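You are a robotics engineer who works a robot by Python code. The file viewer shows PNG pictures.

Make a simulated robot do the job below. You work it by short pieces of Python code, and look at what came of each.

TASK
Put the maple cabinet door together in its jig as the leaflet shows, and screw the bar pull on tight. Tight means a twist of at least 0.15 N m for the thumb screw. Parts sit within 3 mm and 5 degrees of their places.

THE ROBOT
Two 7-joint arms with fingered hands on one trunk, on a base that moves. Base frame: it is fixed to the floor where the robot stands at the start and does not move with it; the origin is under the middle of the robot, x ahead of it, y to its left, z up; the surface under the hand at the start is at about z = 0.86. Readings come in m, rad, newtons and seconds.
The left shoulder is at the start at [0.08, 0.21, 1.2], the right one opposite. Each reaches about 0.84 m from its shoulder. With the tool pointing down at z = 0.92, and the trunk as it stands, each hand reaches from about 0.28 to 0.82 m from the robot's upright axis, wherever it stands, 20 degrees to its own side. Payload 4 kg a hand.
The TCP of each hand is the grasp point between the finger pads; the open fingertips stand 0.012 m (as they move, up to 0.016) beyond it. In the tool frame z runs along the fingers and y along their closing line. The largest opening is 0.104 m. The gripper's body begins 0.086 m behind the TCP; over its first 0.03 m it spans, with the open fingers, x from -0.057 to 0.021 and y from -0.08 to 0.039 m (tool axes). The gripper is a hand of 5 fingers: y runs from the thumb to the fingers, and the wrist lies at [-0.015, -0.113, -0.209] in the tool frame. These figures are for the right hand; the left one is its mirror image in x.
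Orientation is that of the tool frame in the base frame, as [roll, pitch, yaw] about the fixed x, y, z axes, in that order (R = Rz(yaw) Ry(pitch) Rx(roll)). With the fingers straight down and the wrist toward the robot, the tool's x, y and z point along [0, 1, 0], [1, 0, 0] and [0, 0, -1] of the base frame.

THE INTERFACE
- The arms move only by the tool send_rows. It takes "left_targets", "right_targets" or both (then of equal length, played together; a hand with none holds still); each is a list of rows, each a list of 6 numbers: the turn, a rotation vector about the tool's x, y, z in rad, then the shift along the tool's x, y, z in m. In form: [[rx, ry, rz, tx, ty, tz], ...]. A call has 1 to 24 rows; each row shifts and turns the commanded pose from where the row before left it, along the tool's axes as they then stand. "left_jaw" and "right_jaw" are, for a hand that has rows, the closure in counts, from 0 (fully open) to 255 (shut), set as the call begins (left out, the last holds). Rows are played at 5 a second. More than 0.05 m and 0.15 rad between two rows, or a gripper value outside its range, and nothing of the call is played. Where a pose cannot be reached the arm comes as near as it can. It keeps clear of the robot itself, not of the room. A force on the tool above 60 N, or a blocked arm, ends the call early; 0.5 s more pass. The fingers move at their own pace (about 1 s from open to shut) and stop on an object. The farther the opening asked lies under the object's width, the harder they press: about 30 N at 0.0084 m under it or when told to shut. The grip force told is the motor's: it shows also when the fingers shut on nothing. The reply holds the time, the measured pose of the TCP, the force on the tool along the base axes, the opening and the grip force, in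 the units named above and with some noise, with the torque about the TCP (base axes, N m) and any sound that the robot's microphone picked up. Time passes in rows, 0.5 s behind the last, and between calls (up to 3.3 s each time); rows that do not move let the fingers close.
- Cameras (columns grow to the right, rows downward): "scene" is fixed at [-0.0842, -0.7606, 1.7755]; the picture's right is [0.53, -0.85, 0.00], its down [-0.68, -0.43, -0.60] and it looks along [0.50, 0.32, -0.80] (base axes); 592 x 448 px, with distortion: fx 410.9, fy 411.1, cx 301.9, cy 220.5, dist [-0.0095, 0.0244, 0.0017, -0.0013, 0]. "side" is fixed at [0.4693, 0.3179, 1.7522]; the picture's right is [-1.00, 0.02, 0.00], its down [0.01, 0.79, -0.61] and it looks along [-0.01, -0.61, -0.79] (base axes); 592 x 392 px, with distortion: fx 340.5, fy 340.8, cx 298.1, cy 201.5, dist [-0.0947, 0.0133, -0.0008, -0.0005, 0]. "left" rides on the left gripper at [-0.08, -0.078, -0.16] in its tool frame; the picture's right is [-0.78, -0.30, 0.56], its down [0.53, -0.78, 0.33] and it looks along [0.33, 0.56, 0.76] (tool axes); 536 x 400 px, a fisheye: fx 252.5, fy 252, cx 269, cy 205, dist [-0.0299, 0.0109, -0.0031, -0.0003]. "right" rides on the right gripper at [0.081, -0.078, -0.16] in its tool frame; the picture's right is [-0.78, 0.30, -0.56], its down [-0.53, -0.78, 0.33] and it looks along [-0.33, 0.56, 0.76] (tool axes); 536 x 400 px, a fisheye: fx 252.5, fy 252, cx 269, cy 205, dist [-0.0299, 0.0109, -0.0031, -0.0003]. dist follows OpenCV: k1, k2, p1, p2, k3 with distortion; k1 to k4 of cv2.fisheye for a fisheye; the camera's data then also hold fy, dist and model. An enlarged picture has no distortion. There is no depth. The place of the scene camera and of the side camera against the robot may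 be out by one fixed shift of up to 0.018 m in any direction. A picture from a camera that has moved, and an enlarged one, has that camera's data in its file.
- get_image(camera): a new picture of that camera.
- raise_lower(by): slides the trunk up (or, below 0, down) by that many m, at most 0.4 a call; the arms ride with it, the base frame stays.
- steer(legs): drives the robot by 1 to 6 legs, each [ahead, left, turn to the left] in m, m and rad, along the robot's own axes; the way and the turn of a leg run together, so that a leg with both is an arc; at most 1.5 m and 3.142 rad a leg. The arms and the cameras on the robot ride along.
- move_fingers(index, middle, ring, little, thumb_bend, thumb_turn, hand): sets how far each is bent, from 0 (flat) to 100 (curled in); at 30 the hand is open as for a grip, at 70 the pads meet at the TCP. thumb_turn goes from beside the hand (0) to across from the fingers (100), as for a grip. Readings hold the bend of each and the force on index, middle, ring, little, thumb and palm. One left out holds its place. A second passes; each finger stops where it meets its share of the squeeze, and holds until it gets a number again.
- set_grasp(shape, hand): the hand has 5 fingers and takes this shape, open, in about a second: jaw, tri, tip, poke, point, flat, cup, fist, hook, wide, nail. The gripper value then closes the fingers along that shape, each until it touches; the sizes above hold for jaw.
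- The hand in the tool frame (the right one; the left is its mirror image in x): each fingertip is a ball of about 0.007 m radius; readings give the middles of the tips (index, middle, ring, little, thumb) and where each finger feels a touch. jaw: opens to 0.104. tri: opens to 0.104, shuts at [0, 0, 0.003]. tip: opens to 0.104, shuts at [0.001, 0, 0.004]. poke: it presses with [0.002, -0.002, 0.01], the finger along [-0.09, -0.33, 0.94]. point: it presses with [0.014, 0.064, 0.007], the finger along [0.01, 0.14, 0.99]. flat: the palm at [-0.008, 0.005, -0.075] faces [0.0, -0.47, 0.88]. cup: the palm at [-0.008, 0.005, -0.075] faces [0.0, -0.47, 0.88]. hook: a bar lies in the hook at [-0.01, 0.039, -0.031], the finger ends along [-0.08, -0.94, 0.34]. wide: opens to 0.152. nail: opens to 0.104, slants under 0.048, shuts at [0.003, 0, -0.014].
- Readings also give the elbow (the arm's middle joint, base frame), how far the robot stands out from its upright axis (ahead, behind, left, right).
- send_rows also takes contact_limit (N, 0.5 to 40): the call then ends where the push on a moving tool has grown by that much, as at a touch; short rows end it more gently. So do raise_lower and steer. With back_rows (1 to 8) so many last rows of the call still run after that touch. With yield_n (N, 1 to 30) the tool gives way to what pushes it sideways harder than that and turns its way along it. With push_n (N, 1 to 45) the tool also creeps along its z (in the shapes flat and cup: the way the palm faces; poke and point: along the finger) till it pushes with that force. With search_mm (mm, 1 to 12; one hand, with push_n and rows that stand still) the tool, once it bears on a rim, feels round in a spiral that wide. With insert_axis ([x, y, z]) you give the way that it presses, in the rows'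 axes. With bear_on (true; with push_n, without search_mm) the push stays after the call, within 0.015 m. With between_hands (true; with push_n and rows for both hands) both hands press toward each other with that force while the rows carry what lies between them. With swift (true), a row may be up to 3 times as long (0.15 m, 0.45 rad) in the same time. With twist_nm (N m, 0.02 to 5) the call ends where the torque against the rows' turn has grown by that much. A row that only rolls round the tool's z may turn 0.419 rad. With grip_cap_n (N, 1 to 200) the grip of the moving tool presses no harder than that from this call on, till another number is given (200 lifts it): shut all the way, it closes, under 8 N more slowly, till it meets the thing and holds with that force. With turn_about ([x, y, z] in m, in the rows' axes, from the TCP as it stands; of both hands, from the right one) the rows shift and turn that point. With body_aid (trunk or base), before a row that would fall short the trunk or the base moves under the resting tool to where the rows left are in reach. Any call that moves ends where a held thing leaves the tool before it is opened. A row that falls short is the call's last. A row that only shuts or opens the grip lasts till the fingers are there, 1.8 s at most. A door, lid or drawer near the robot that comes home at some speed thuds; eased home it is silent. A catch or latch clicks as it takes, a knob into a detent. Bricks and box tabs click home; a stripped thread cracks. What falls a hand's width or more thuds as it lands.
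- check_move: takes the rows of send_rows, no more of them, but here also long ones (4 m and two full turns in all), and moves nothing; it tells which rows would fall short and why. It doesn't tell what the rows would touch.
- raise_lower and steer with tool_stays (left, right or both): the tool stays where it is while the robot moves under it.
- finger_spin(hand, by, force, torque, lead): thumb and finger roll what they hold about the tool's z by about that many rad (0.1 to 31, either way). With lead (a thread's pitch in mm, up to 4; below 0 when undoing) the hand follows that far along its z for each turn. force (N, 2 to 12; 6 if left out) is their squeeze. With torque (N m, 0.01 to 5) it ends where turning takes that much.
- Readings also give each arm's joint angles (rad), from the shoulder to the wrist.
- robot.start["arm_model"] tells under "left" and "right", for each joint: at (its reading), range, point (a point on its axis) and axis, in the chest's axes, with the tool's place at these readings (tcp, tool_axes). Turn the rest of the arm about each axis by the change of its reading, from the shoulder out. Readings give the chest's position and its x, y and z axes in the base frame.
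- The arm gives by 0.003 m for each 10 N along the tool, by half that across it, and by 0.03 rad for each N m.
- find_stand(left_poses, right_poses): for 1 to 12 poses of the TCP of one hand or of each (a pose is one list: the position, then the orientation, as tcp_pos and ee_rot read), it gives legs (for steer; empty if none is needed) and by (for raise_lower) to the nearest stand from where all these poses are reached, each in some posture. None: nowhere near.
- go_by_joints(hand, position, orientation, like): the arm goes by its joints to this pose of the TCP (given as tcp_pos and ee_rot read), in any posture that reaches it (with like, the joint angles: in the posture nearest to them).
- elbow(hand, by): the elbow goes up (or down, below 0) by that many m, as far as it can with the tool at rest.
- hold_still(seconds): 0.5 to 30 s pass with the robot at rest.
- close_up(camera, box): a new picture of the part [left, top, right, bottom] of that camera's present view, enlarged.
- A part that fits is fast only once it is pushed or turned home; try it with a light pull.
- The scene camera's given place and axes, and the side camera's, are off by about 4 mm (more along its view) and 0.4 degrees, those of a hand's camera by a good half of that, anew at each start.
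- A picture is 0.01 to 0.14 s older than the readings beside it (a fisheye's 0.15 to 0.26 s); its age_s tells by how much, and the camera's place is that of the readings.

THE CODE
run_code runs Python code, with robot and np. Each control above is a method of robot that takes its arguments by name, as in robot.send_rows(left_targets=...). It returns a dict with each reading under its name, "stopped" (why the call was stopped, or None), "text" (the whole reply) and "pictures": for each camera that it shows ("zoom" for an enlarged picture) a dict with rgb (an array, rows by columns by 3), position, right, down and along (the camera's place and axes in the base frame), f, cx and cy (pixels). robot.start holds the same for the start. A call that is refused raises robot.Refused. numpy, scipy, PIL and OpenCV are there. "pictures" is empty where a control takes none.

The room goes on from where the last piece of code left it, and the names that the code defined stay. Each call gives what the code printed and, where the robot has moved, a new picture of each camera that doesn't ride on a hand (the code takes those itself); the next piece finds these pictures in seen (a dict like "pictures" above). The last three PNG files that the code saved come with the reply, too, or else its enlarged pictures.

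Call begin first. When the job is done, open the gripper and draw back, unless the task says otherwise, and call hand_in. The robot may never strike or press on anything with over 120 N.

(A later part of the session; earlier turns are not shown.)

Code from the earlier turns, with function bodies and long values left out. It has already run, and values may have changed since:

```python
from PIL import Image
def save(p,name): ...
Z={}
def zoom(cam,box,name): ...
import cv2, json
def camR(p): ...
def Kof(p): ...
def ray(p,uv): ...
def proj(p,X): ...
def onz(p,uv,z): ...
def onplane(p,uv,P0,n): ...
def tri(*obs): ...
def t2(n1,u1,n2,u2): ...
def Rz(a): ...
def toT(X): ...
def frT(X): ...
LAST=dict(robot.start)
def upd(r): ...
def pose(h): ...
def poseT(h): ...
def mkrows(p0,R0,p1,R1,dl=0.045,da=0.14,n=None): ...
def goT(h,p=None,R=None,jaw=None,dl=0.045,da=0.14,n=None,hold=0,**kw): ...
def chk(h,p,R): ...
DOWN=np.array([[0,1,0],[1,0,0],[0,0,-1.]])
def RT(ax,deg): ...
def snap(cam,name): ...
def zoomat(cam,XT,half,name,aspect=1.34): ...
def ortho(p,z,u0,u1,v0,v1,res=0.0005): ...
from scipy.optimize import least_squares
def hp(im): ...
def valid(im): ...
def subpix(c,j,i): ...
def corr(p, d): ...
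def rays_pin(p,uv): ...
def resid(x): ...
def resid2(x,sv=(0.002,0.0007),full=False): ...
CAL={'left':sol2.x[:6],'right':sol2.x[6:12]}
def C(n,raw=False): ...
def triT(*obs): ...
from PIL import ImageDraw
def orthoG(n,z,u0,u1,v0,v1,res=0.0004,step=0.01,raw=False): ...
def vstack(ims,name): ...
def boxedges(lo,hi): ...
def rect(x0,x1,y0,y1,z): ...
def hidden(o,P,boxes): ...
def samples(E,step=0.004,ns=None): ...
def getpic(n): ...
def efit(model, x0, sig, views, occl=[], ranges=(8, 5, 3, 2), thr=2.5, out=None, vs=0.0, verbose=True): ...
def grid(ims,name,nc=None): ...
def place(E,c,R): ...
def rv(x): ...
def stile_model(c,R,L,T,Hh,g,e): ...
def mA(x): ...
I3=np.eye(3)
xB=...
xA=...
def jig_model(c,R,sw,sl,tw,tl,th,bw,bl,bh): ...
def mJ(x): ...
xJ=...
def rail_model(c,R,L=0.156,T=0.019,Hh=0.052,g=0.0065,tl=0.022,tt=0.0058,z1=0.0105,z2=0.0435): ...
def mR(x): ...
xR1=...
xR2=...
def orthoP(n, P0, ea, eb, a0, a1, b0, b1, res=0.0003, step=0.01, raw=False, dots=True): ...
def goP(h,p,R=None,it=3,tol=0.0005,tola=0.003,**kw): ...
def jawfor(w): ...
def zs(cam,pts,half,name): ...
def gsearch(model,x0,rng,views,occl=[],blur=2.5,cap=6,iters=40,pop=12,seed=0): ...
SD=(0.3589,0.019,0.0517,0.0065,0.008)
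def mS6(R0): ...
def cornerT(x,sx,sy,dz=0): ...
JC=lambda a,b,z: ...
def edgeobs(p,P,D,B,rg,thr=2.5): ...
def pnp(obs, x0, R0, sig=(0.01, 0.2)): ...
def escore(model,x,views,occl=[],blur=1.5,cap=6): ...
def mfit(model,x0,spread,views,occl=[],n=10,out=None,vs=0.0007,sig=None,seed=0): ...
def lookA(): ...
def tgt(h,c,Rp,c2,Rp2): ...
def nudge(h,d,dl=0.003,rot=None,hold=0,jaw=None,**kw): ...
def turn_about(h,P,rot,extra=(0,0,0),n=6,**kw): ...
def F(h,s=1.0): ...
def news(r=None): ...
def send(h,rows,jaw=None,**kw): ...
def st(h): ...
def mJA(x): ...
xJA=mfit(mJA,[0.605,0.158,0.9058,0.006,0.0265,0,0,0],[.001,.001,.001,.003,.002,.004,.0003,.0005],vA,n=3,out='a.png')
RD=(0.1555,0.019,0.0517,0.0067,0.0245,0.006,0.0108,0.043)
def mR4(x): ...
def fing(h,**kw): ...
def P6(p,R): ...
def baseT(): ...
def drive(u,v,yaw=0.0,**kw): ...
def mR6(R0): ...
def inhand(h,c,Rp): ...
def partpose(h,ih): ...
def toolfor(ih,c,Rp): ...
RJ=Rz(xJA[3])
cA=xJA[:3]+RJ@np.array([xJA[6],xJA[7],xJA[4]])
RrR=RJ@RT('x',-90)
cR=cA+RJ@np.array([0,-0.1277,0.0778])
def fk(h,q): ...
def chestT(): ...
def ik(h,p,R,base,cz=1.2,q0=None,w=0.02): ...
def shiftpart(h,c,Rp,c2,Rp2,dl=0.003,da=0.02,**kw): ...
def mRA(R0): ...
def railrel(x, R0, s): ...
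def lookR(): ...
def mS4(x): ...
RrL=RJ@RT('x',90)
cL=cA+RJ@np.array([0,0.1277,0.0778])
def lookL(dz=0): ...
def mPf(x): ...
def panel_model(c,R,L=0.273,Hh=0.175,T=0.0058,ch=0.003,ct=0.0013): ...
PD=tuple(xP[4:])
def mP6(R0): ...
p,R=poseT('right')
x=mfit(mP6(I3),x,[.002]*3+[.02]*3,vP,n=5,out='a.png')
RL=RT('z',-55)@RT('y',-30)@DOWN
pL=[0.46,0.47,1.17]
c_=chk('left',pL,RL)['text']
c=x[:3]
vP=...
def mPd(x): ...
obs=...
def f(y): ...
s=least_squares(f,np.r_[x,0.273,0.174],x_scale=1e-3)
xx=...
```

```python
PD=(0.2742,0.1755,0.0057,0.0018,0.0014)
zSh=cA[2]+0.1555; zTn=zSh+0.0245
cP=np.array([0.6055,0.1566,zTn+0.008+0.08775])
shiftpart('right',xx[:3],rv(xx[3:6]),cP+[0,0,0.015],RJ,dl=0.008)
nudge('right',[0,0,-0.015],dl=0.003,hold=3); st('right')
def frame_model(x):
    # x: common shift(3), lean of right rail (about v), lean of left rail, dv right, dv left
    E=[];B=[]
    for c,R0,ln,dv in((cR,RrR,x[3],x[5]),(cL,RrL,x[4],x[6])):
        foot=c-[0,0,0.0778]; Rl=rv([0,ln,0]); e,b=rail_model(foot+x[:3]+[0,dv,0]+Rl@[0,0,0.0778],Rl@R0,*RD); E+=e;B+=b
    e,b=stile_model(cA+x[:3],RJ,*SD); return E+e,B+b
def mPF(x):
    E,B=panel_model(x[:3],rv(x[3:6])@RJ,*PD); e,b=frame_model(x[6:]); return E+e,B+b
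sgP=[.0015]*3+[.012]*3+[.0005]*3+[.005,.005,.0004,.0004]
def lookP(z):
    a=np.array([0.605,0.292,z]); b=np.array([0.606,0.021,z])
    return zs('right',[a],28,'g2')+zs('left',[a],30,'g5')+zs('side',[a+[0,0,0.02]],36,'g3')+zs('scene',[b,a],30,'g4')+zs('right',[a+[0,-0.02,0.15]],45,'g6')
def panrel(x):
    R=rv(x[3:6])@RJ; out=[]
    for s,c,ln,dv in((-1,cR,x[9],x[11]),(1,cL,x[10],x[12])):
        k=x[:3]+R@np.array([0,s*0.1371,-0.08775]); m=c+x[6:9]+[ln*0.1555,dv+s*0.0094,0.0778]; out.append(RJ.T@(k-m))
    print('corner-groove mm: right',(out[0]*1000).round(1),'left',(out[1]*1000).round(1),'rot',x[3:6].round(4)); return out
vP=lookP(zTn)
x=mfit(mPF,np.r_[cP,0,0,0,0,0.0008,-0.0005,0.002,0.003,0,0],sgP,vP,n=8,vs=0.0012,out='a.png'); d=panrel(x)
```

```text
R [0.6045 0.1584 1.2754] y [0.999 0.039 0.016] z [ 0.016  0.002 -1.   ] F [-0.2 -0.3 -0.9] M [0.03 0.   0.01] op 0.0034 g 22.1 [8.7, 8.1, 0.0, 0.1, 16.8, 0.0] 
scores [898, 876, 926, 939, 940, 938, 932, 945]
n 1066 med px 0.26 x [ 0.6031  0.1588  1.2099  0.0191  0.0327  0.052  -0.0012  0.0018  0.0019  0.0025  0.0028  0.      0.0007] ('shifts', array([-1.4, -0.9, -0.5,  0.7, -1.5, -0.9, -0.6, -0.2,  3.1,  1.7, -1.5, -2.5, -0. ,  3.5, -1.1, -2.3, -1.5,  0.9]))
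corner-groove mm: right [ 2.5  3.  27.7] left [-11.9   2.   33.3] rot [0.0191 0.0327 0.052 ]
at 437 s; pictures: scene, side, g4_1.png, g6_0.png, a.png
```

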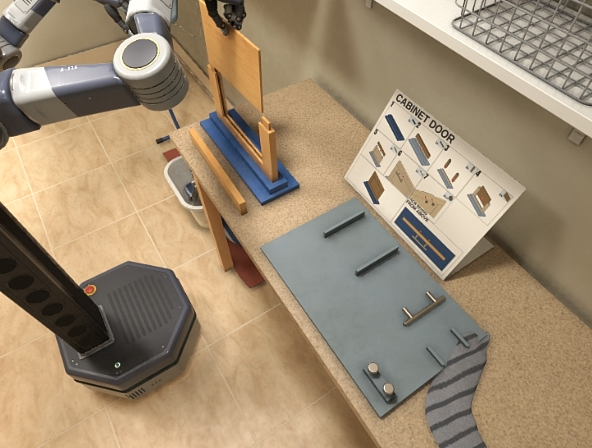

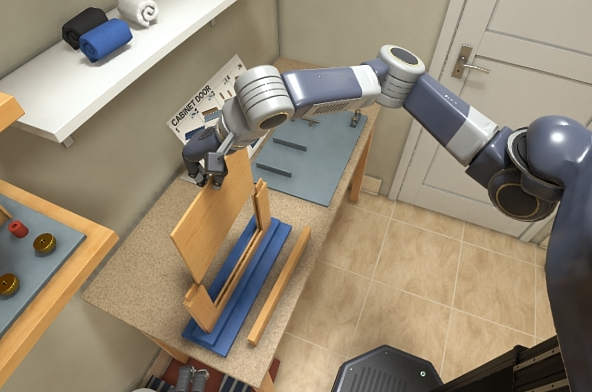

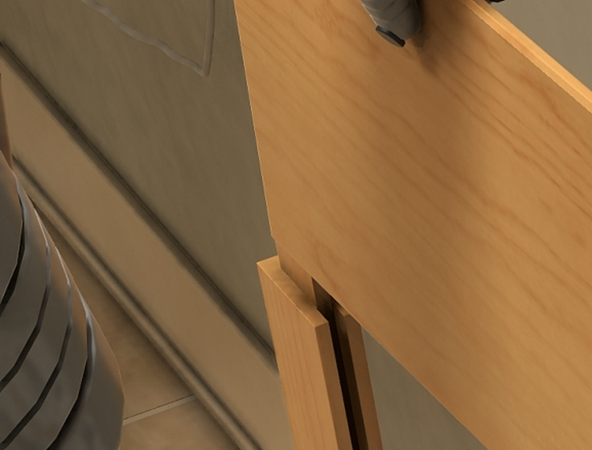

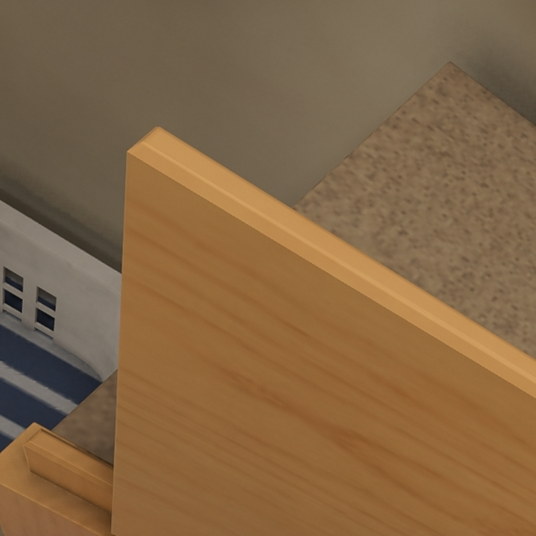

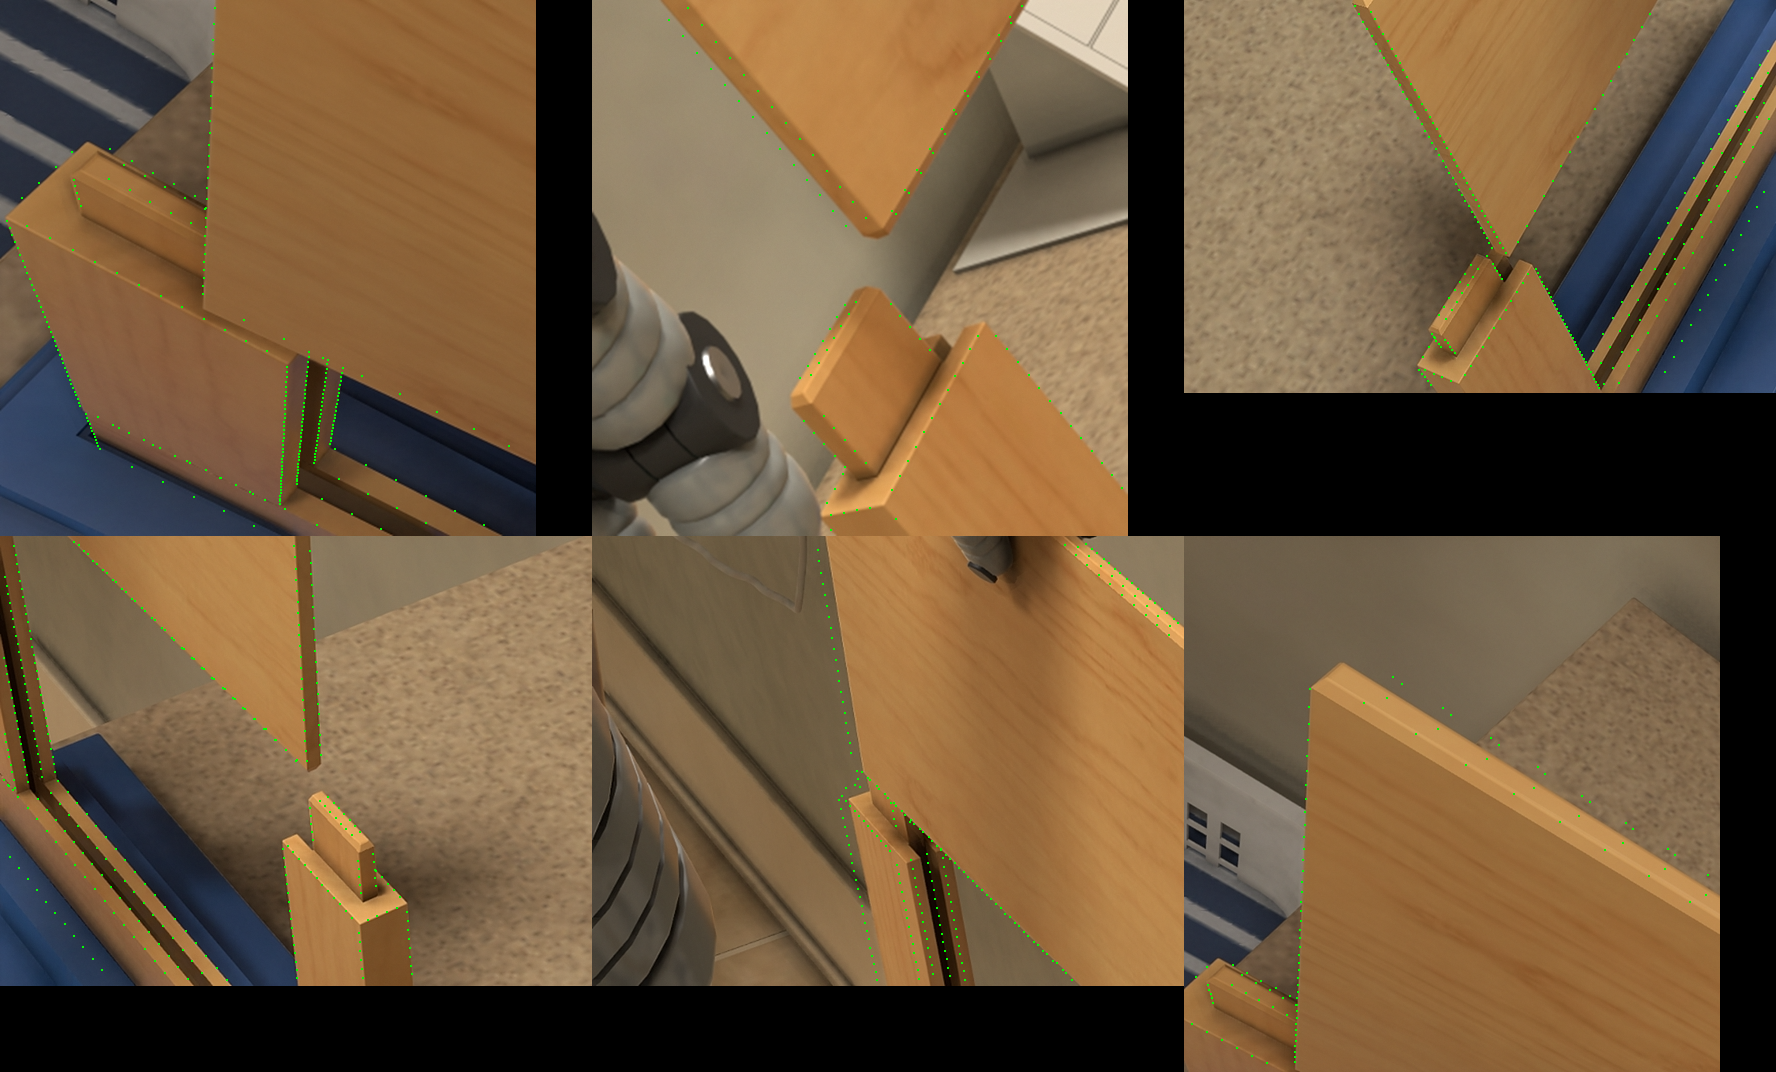

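```python
xF=np.array([0,0.0008,-0.0005,0.002,0.003,0,0.0])
def static_model():
    E,B=frame_model(xF); e,b=jig_model(xJA[:3]+xF[:3],RJ,*xJ[4:],0.018); return E+e[:-4],B+b
Es,Bs=static_model(); Ps,Ds,_=samples(Es,step=0.003)
pb=panel_model(x[:3],rv(x[3:6])@RJ,0.28,0.18,0.02)[1]
def gradim(p,blur=1.5):
    g=cv2.GaussianBlur(np.asarray(p['rgb']).astype(np.float32),(0,0),blur)
    return np.concatenate([cv2.Sobel(g,cv2.CV_32F,1,0)/8,cv2.Sobel(g,cv2.CV_32F,0,1)/8],2)*blur
def bestshift(p,P,D,B,rg=24,blur=1.5,cap=6):
    G_=gradim(p,blur); H,W=G_.shape[:2]; v=~hidden(toT(p['position']),P,B)&(((frT(P)-p['position'])@np.array(p['along']))>0.005)
    uv=proj(p,frT(P[v])); t=proj(p,frT(P[v]+D[v]*1e-3))-uv; t/=np.linalg.norm(t,axis=1)[:,None]+1e-9
    k=(uv[:,0]>0)&(uv[:,0]<W)&(uv[:,1]>0)&(uv[:,1]<H); uv=uv[k]; t=t[k]
    if k.sum()<8: return np.zeros(2),None,0
    S=np.zeros((2*rg+1,2*rg+1))
    for j,dy in enumerate(range(-rg,rg+1)):
        for i,dx in enumerate(range(-rg,rg+1)):
            g=G_[np.clip(np.round(uv[:,1]+dy).astype(int),0,H-1),np.clip(np.round(uv[:,0]+dx).astype(int),0,W-1)]
            gn=np.linalg.norm(-g[:,:3]*t[:,1:2]+g[:,3:]*t[:,0:1],axis=1); gt=np.linalg.norm(g[:,:3]*t[:,0:1]+g[:,3:]*t[:,1:2],axis=1)
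            S[j,i]=np.tanh(np.maximum(gn-2*gt,0)/cap).sum()*(1-0.15*(dx*dx+dy*dy)/rg**2)
    j,i=np.unravel_index(S.argmax(),S.shape); return np.array([i-rg,j-rg],float),P[v][k].mean(0),S.max()/k.sum()
def align(n,P,D,B,rg=20,sg=(.002,.001),verbose=True):
    p=getpic(n); s,Xc,q=bestshift(p,P,D,B,rg)
    if Xc is None: print(n,'no static edges'); return p
    sig=np.repeat(sg,3); uv0=proj(p,frT(Xc))[0]
    d=least_squares(lambda d:np.r_[proj(corr(p,d),frT(Xc))[0]-uv0-s,0.2*d/sig],np.zeros(6),x_scale=1e-3).x
    for r_ in(5,3,2):
        o=edgeobs(corr(p,d),P,D,B,r_)
        if len(o[0])<8: break
        def f(d):
            r=((proj(corr(p,d),frT(o[0]))-o[1])*o[2]).sum(1); return np.r_[np.sign(r)*np.sqrt(np.log1p((r/0.7)**2))*0.7,d/sig]
        d=least_squares(f,d,x_scale=1e-3).x
    if verbose: print(n,'px',s,'q',round(q,2),'d',(d*1000).round(1))
    q_=corr(p,d); q_['cam']=None; return q_
vF=zs('scene',[[0.605,0.02,1.0],[0.605,0.29,1.0]],40,'f0')+zs('side',[[0.605,0.02,1.0],[0.605,0.3,1.0]],36,'f1')
Eo=mA(xA)[0]+mA(xB)[0]; Po,Do,_=samples(Eo); Bo=mA(xA)[1]+mA(xB)[1]+mR(xR1)[1]+mR(xR2)[1]
for cam,old,new in(('scene',['z1','z2'],vF[:2]),('side',['z4'],vF[2:])):
    ob=[(n,edgeobs(align(n,Po,Do,Bo,8,(.004,.004)),Po,Do,Bo,1.5)) for n in old]+[(n,edgeobs(align(n,Ps,Ds,Bs+pb,12,(.004,.004)),Ps,Ds,Bs+pb,1.5)) for n in new]
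    f=lambda d: np.r_[np.concatenate([((proj(corr(Z[n],d),frT(o[0]))-o[1])*o[2]).sum(1) for n,o in ob]),d/np.r_[[.01]*3,[.015]*3]]
    s=least_squares(f,CAL[cam],x_scale=1e-3,loss='soft_l1',f_scale=0.5); print(cam,CAL[cam],'->',s.x,np.median(np.abs(s.fun[:-6]))); CAL[cam]=s.x
```

```text
z1 px [0. 0.] q 0.94 d [ 0.3  3.3  2.1 -3.1 -0.3  0.2]
z2 px [0. 0.] q 0.9 d [ 4.   1.7 -0.6 -2.2  3.  -3.1]
f0_0 px [1. 1.] q 0.82 d [-0.7  3.5 -2.4 -3.6 -0.6 -3.7]
f0_1 px [1. 0.] q 0.84 d [-0.9  1.1 -1.  -1.2 -0.8 -1.5]
scene [-0.0023 -0.0083 -0.0037  0.0083 -0.0073 -0.0145] -> [-0.0029 -0.0065 -0.005   0.0062 -0.0081 -0.0152] 0.3178018163336006
z4 px [0. 1.] q 0.89 d [-2.4 -1.7  3.2  1.8 -4.3  1. ]
f1_0 px [ 1. -2.] q 0.88 d [ 6.3 -2.5  5.5  2.5  7.8 -6.1]
f1_1 px [-1.  0.] q 0.74 d [ 1.4 -5.2  1.6  5.6  1.1 -1.5]
side [-0.004   0.0091  0.0019 -0.0033 -0.0134 -0.0009] -> [-0.0019  0.0077  0.0036 -0.0025 -0.01    0.0023] 0.46490985012731967
at 437 s; pictures: f0_1.png, f1_0.png, f1_1.png
```

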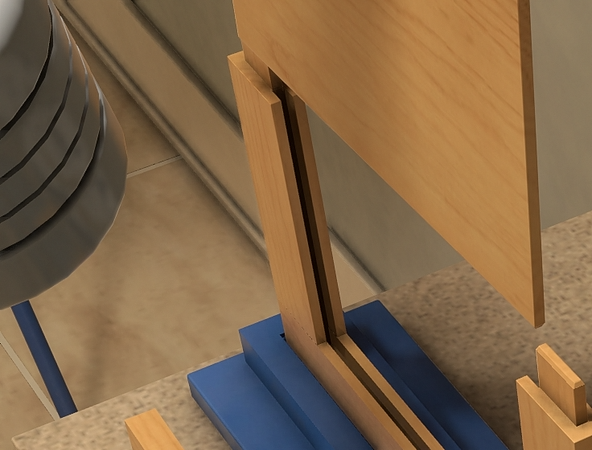

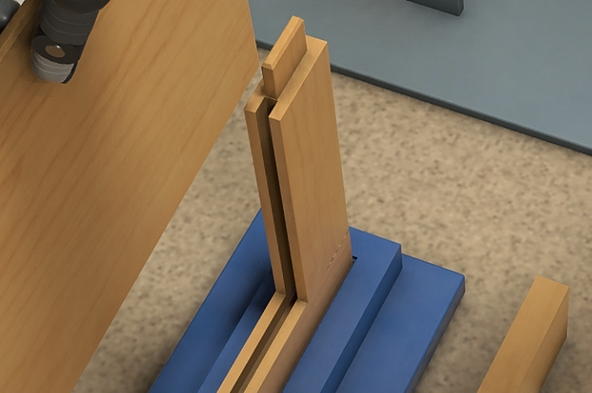

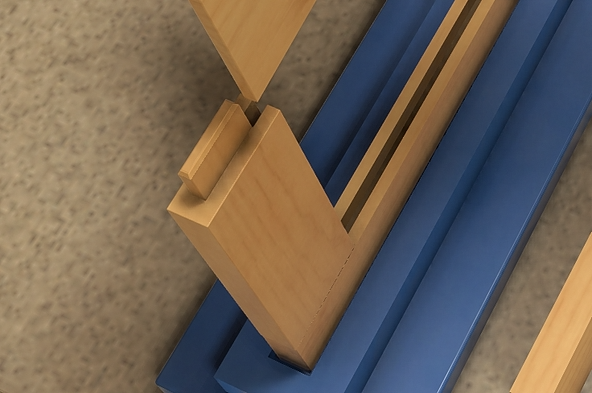

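```python
def withpose(n,q):
    p=dict(Z[n]); 
    for k in('position','right','down','along'): p[k]=q[k]
    p['cam']=None; return p
def simple_panel(x,L=0.2742,Hh=0.172):
    c,R=x[:3],rv(x[3:6])@RJ; lo,hi=[-.00285,-L/2,-Hh/2],[.00285,L/2,Hh/2]
    E=[e for e in boxedges(lo,hi) if e[0][0]==e[1][0]]
    return place(E,c,R),[(c,R,lo,hi)]
def lookP(x,verbose=False):
    R=rv(x[3:6])@RJ; a=x[:3]+R@[0,0.137,-0.088]; b=x[:3]+R@[0,-0.137,-0.088]
    a[2]=max(a[2],1.06); b[2]=max(b[2],1.06)
    ns=zs('right',[a],28,'g2')+zs('left',[a],30,'g5')+zs('side',[a+[0,0,0.02],b+[0,0,0.02]],33,'g3')+zs('scene',[b,a],33,'g4')
    pb=panel_model(x[:3],R,0.28,0.18,0.016)[1]
    V_=[align(n,Ps,Ds,Bs+pb,20 if n[:2] in('g2','g5') else 6,verbose=verbose) for n in ns]
    t=zs('right',[x[:3]+R@[0,0.12,0.07]],45,'g6')
    return V_+[withpose(t[0],V_[0])]
def panrel2(x):
    return panrel(np.r_[x[:6],xF])
VP=lookP(x[:6],True)
x6=gsearch(simple_panel,np.r_[0.603,0.157,1.211,0,0.02,0.05],[.005,.004,.004,.02,.04,.04],VP,Bs,blur=3,iters=50)
x6=efit(lambda y:simple_panel(y[:6],*y[6:]),np.r_[x6,0.2742,0.172],[.001]*3+[.01]*3+[.001,.001],VP,Bs,ranges=(10,6,4,3,2),vs=0.0003,out='a.png'); panrel2(x6)
```

```text
g2_0 px [-10.   5.] q 0.67 d [-0.9 -2.1  0.8  2.7 -1.6  1.8]
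g5_0 px [-3. -5.] q 0.79 d [-1.1  0.2 -0.4  0.6  0.6  0.7]
g3_0 px [-1.  1.] q 0.81 d [ 1.6 -0.8 -0.9  1.1  0.3 -1.2]
g3_1 px [0. 1.] q 0.91 d [-0.3  0.5  3.1 -0.6  0.  -1.4]
g4_0 px [0. 0.] q 0.85 d [-0.3 -0.4  0.8  0.3 -0.  -0.4]
g4_1 px [ 0. -1.] q 0.88 d [-0.3  0.2 -0.4  0.1  0.2 -0.2]
search 307.8 [0.6044 0.1564 1.2072 0.0168 0.0312 0.0547]
n 417 med px 0.24 x [0.6045 0.1577 1.2068 0.019  0.0371 0.0565 0.2721 0.1702] ('shifts', array([ 0.1, -0.1,  0. , -0. , -0.2,  0.3,  0.3,  0.4,  0. ,  0.2,  0.1, -0.1, -0.2,  0.1, -0. , -0.4, -0.1, -0.3,  0.1, -0.1,  0.1]))
corner-groove mm: right [ 2.9  2.9 27. ] left [-12.8   2.4  32.6] rot [0.019  0.0371 0.0565]
at 437 s; pictures: g4_1.png, g6_0.png, a.png
```

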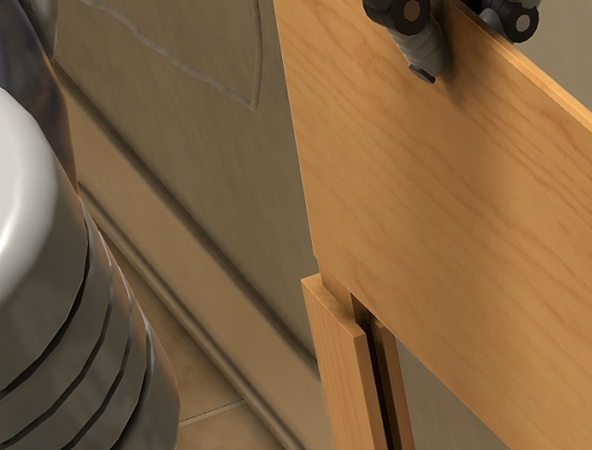

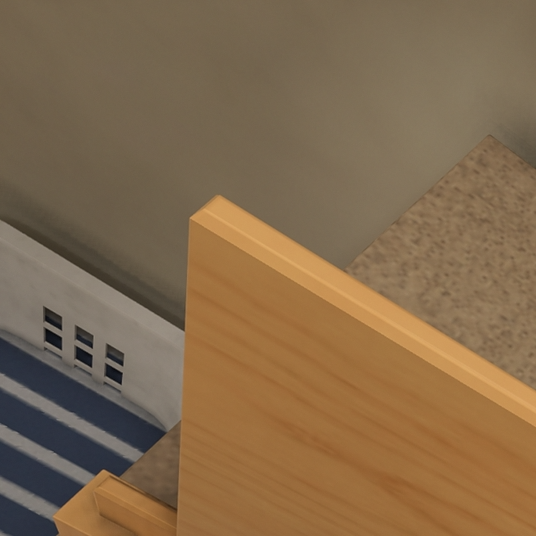

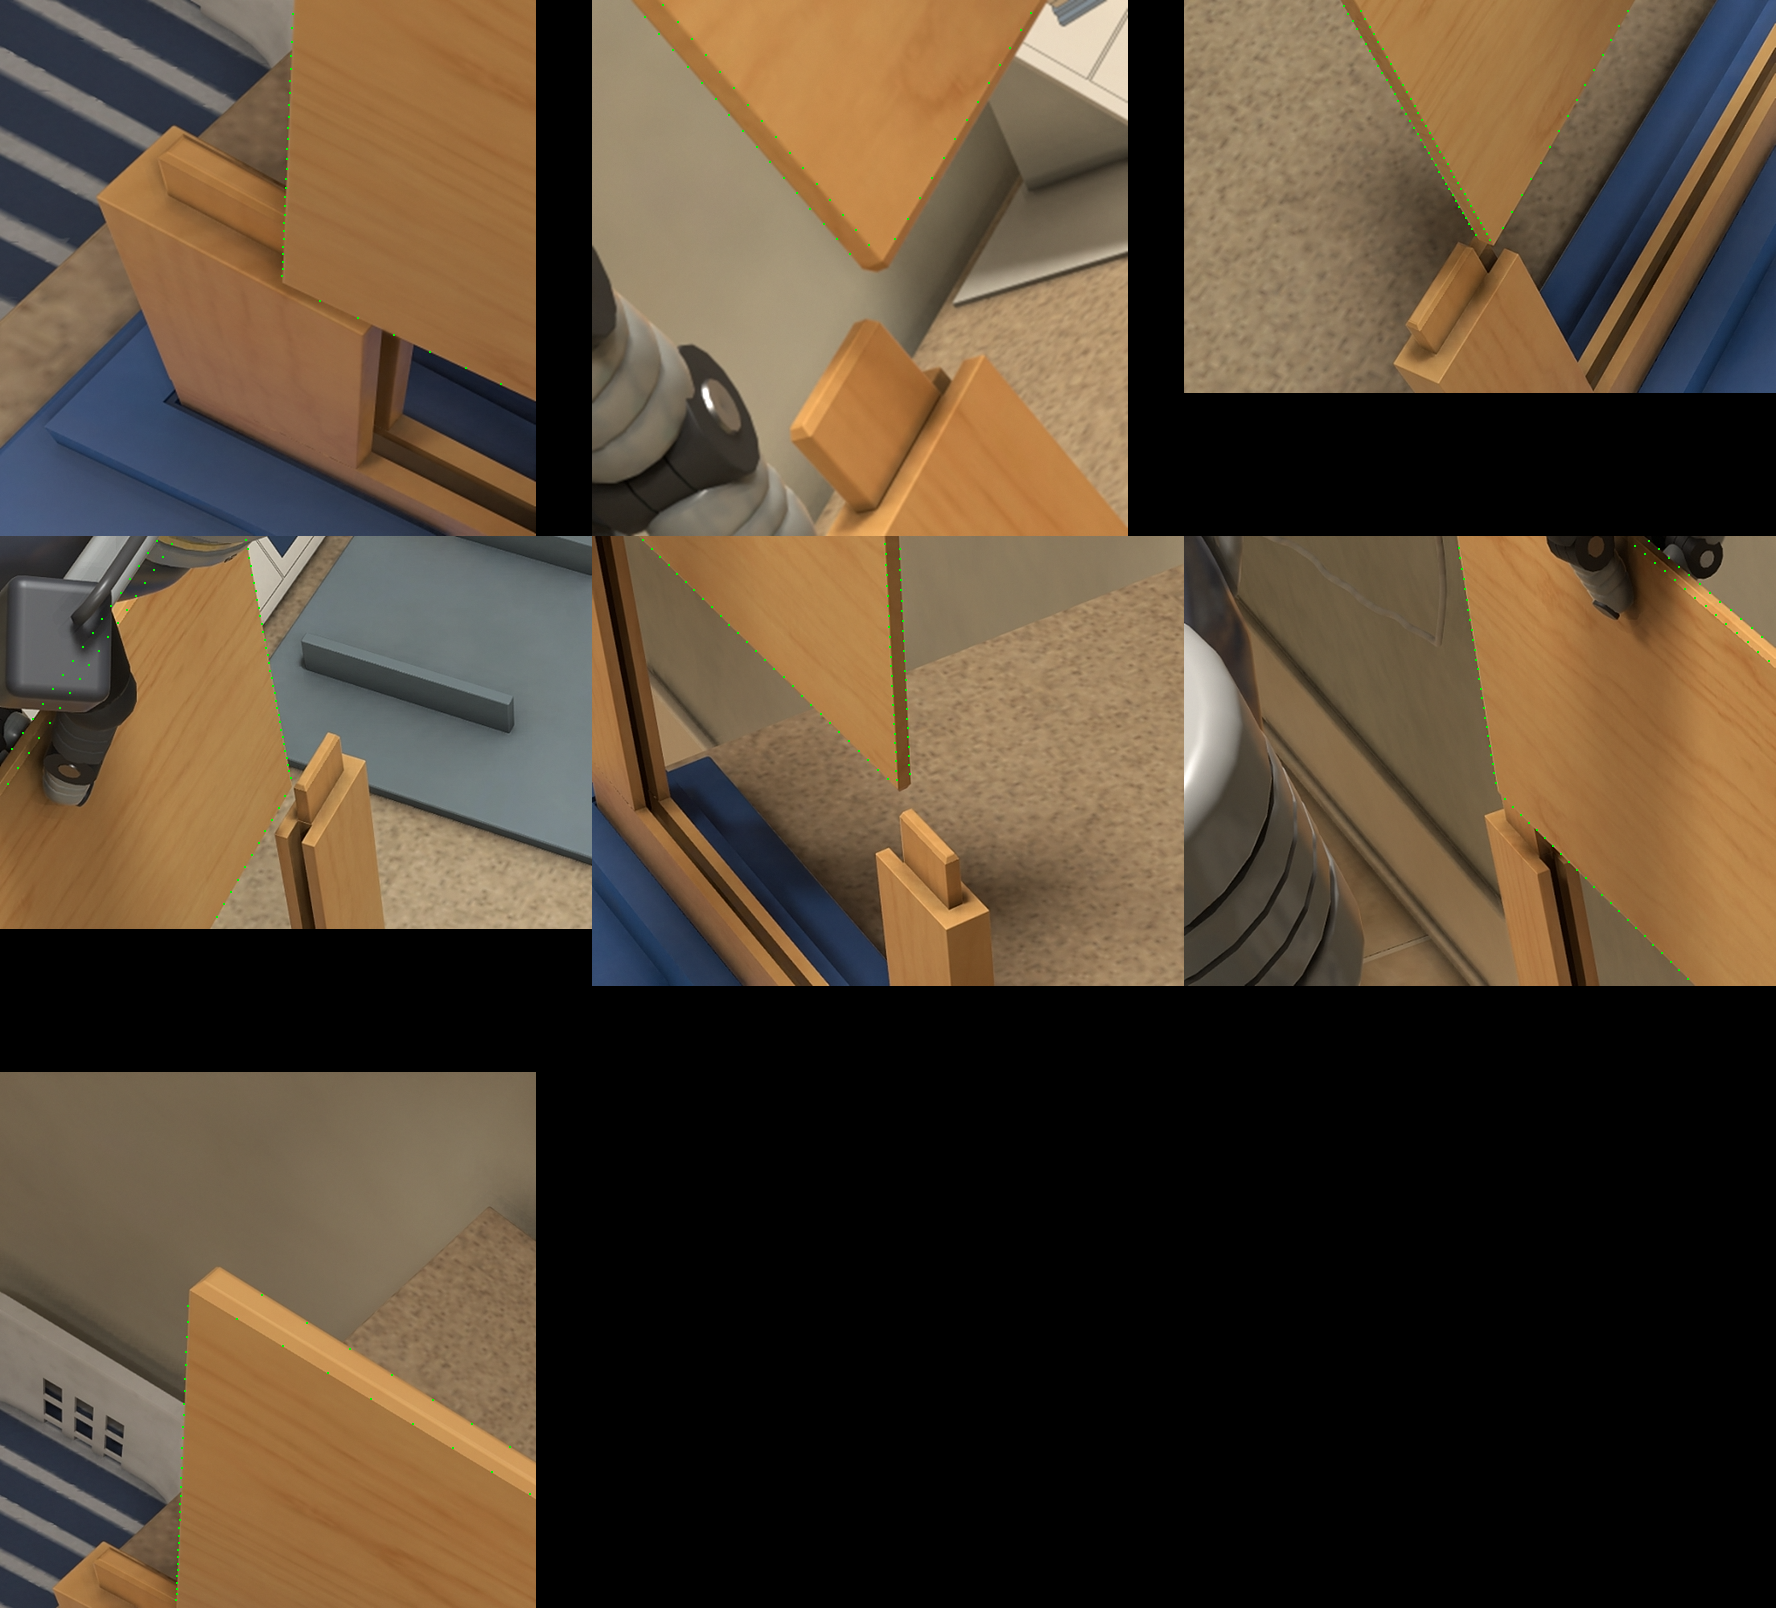

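```python
def simple_panel(x,L=0.2721,Hh=0.1702):
    c,R=x[:3],rv(x[3:6])@RJ; lo,hi=[-.00285,-L/2,-Hh/2],[.00285,L/2,Hh/2]
    E=[e for e in boxedges(lo,hi) if e[0][0]==e[1][0]]
    return place(E,c,R),[(c,R,lo,hi)]
def panrel2(x):
    R=rv(x[3:6])@RJ; out=[]
    for s,c,ln in((-1,cR,xF[3]),(1,cL,xF[4])):
        k=x[:3]+R@np.array([0,s*0.136,-0.087]); m=c+xF[:3]+[ln*0.1555,s*0.0083,0.0778]; out.append(RJ.T@(k-m))
    print('corner-groove mm: right',(out[0]*1000).round(1),'left',(out[1]*1000).round(1),'rot',x[3:6].round(4)); return out
def measP(x0,out=None,rng=(.003,.002,.002,.01,.03,.04)):
    VP=lookP(x0)
    x=gsearch(simple_panel,x0,rng,VP,Bs,blur=3,iters=30,pop=10)
    x=efit(simple_panel,x,[.001]*3+[.01]*3,VP,Bs,ranges=(10,6,4,3,2),vs=0.0003,verbose=False); 
    if out:
        ims=[]
        P,_,_=samples(simple_panel(x)[0])
        for p in VP[:6]:
            im=Image.fromarray(np.asarray(p['rgb'])).copy(); d=ImageDraw.Draw(im)
            for u,v in proj(p,frT(P[~hidden(toT(p['position']),P,simple_panel(x)[1]+Bs)])): d.rectangle([u-.5,v-.5,u+.5,v+.5],fill=(0,255,0))
            ims.append(im.resize((im.size[0]*3//4,im.size[1]*3//4)))
        grid(ims,out)
    panrel2(x); return x
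cPc=(cR+cL)/2+xF[:3]+[0.0004,0,0]
def Pz(h): return np.r_[cPc[:2],zSh+xF[2]+0.087+h]
shiftpart('right',x6[:3],rv(x6[3:6])@RJ,Pz(0.030),RJ,dl=0.001,da=0.005,hold=4); st('right')
x6=measP(np.r_[Pz(0.030),0,0,0],'a.png')
```

```text
R [0.6026 0.1594 1.2748] y [ 0.998 -0.012  0.056] z [ 0.055 -0.012 -0.998] F [-0.1  0.4 -2.5] M [0.01 0.02 0.01] op 0.0034 g 22.1 [8.9, 8.1, 0.0, 0.1, 16.9, 0.2] 
search 341.1 [0.6059 0.158  1.2065 0.0024 0.0017 0.0007]
corner-groove mm: right [-0.9  1.7 29.9] left [-1.   1.7 31.5] rot [ 0.006   0.0022 -0.0006]
at 441 s; pictures: scene, side, g4_1.png, g6_0.png, a.png
```

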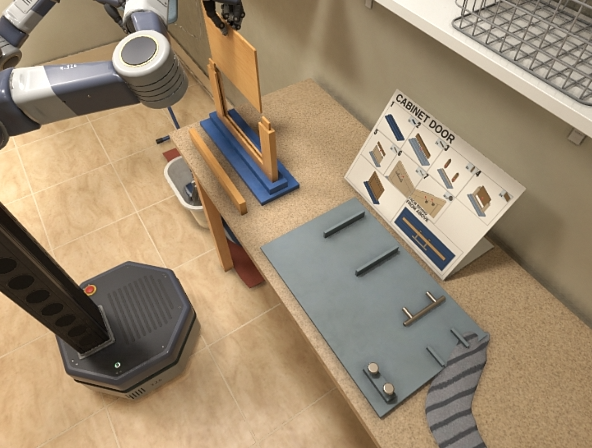

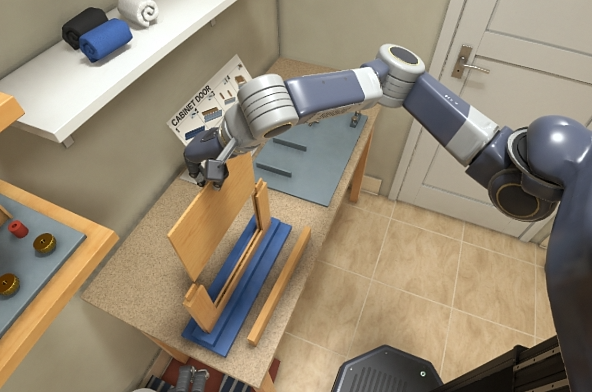

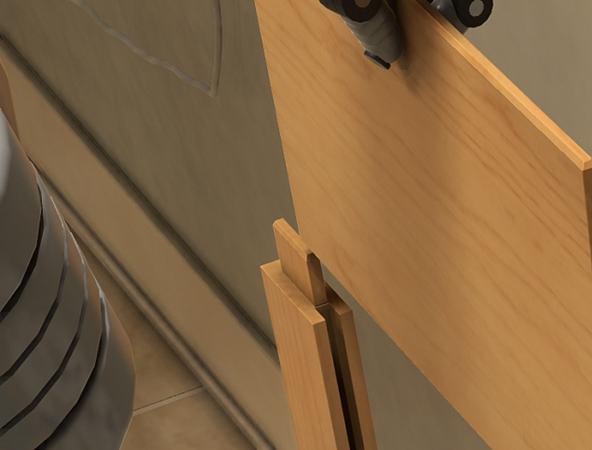

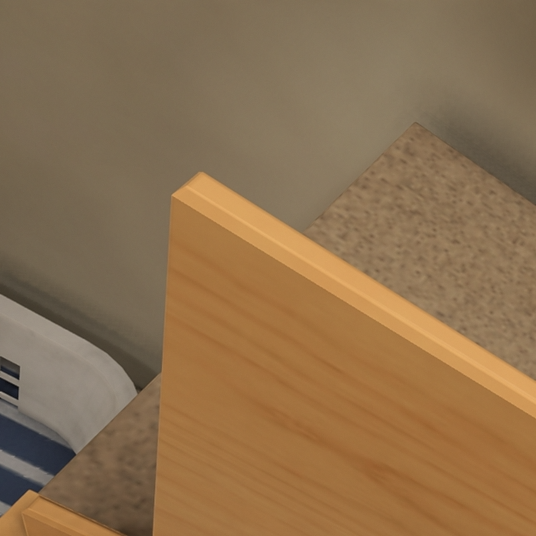

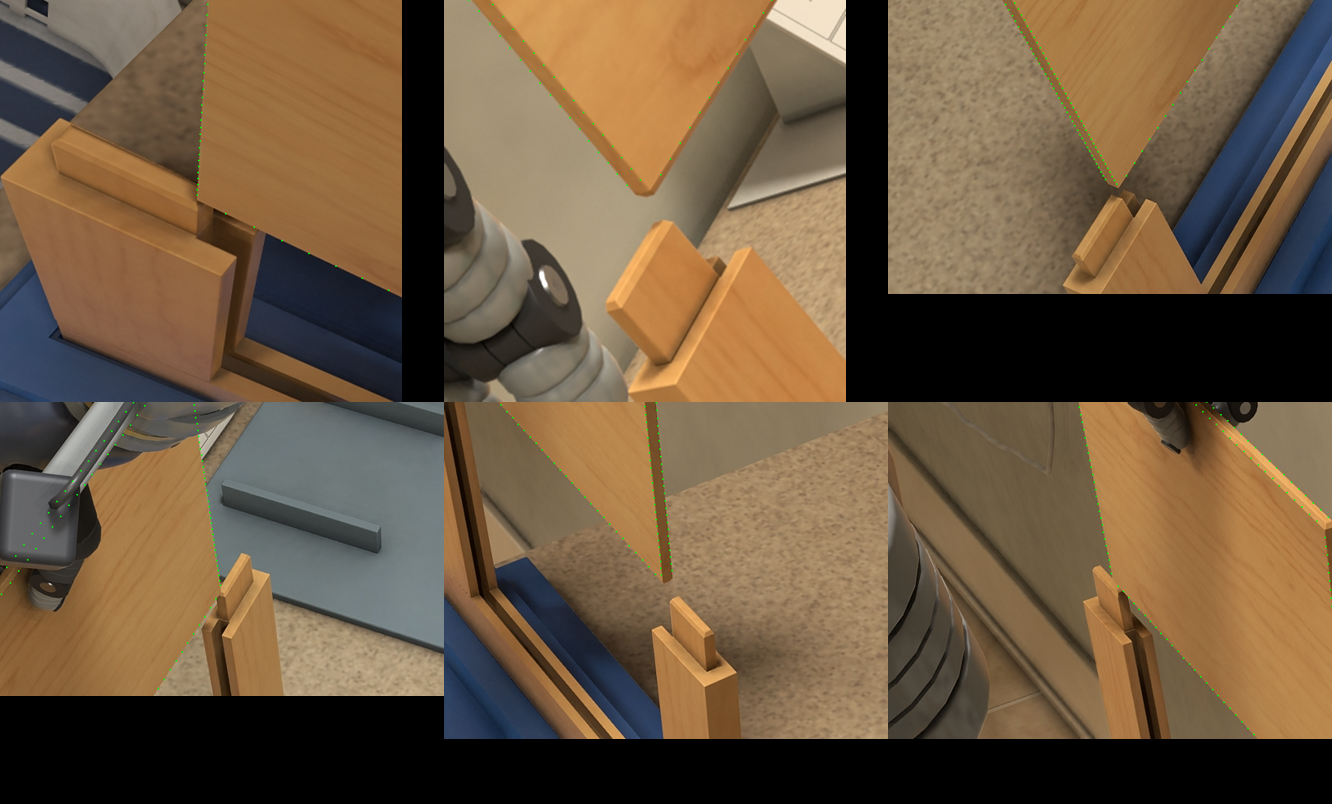

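```python
shiftpart('right',x6[:3],rv(x6[3:6])@RJ,Pz(0.030),RJ,dl=0.0007,da=0.003)
nudge('right',[0,0,-0.026],dl=0.0012,hold=2,contact_limit=3); st('right')
x6=measP(np.r_[Pz(0.004),0,0,0],'a.png')
```

```text
R [0.6015 0.1572 1.2482] y [ 0.998 -0.019  0.056] z [ 0.055 -0.02  -0.998] F [-0.2 -0.2 -1.3] M [ 0.01 -0.03  0.  ] op 0.0046 g 21.5 [9.9, 8.2, 0.0, 0.1, 17.9, 0.1] 
search 334.0 [ 0.6057  0.1551  1.1803 -0.0035 -0.0103 -0.04  ]
corner-groove mm: right [-5.9 -1.4  4.2] left [ 6.2 -1.7  3.4] rot [-0.0032 -0.0098 -0.0454]
at 447 s; pictures: scene, side, g4_1.png, g6_0.png, a.png
```

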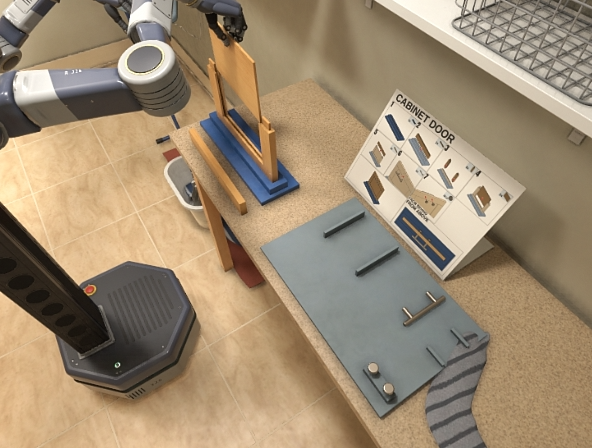

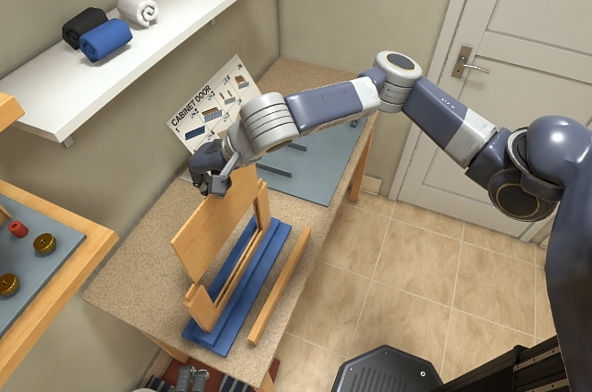

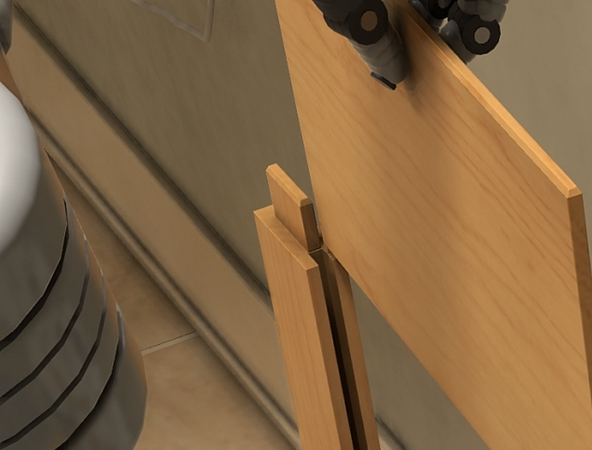

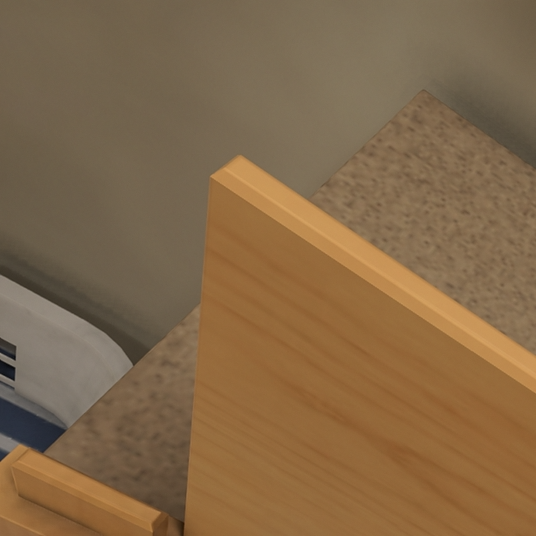

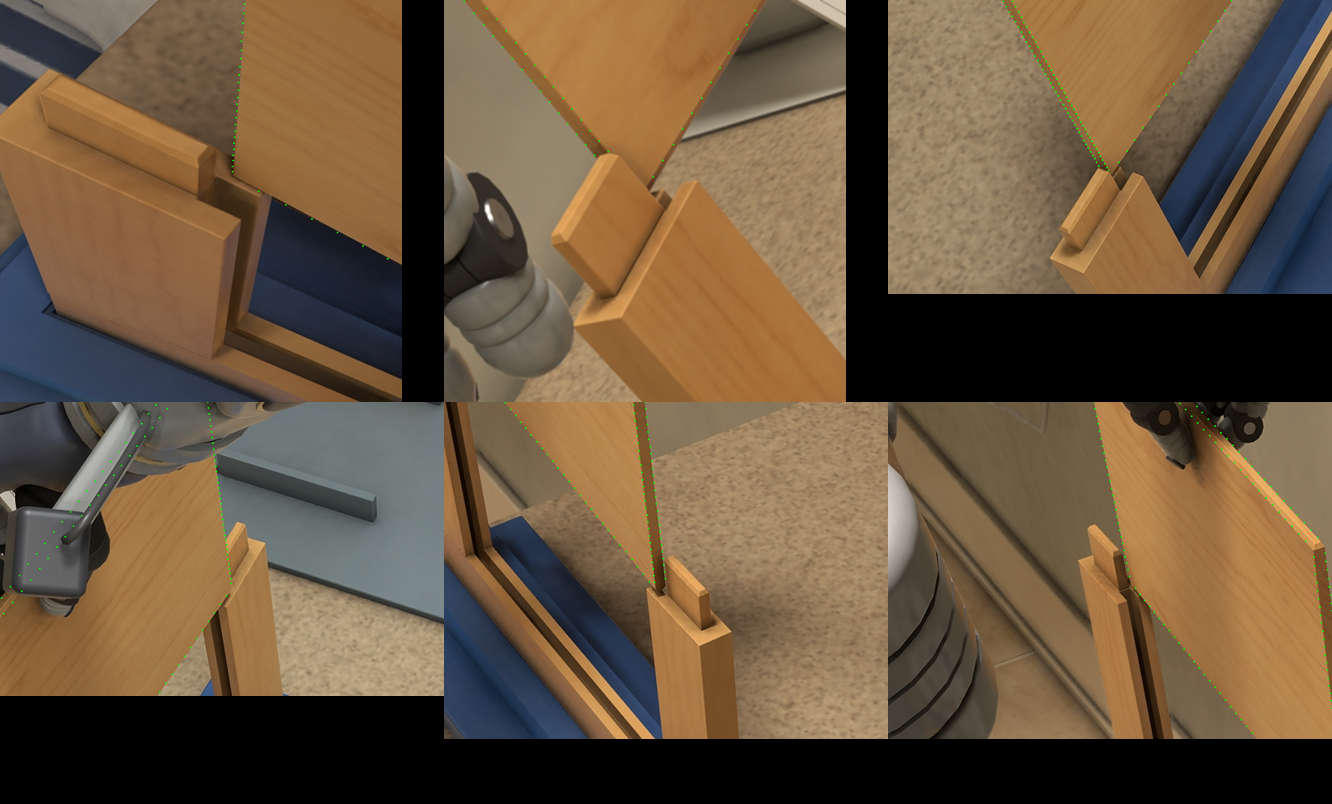

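```python
entered=False
for k in range(3):
    shiftpart('right',x6[:3],rv(x6[3:6])@RJ,Pz(0.003)-[0,0.0002,0],RJ,dl=0.001,da=0.01,hold=1); st('right')
    x6=measP(np.r_[Pz(0.003),0,0,0],'a.png',rng=(.003,.002,.002,.01,.03,.05)); d=panrel2(x6)
    if max(abs(d[0][0]),abs(d[1][0]))<0.0013 and abs(d[0][1])<0.002:
        m=(d[0]+d[1])/2
        nudge('right',[-m[0],-m[1]*0.5,-0.010],dl=0.002,contact_limit=3); st('right'); entered=True; break
if entered:
    x6=measP(np.r_[Pz(-0.006),0,0,0],'a.png')
```

```text
R [0.6036 0.1566 1.2478] y [0.999 0.032 0.044] z [ 0.044 -0.02  -0.999] F [ 0.7  0.2 -1. ] M [-0.01  0.   -0.01] op 0.0046 g 21.9 [9.8, 8.4, 0.1, 0.1, 18.1, 0.0] 
search 318.8 [ 0.6063  0.1548  1.1791 -0.001  -0.0052  0.0008]
corner-groove mm: right [ 1.9 -1.1  2. ] left [-0.7 -1.1  2.4] rot [0.0016 0.0004 0.0085]
corner-groove mm: right [ 1.9 -1.1  2. ] left [-0.7 -1.1  2.4] rot [0.0016 0.0004 0.0085]
R [0.603  0.1581 1.2491] y [0.999 0.022 0.041] z [ 0.041 -0.019 -0.999] F [ 0.2 -0.8 -1.6] M [-0.01  0.04  0.01] op 0.0037 g 22.1 [8.6, 9.0, 0.1, 0.0, 17.5, 0.0] 
search 313.9 [ 0.6068  0.1577  1.1801  0.0079 -0.0004  0.0484]
corner-groove mm: right [7.5 2.8 2.3] left [-7.   2.4  5.2] rot [0.0106 0.0016 0.0523]
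corner-groove mm: right [7.5 2.8 2.3] left [-7.   2.4  5.2] rot [0.0106 0.0016 0.0523]
R [0.6026 0.1585 1.2476] y [ 0.998 -0.031  0.046] z [ 0.045 -0.032 -0.998] F [ 0.1 -0.  -1.4] M [-0.02  0.01 -0.01] op 0.0041 g 21.7 [9.3, 8.6, 0.1, 0.0, 17.8, 0.0] 
search 331.7 [ 0.606   0.1577  1.1776  0.0094 -0.0034  0.0146]
corner-groove mm: right [1.6 2.1 0.3] left [-2.3  2.   3.4] rot [0.0113 0.0001 0.0134]
corner-groove mm: right [1.6 2.1 0.3] left [-2.3  2.   3.4] rot [0.0113 0.0001 0.0134]
at 451 s; pictures: scene, side, g4_1.png, g6_0.png, a.png
```

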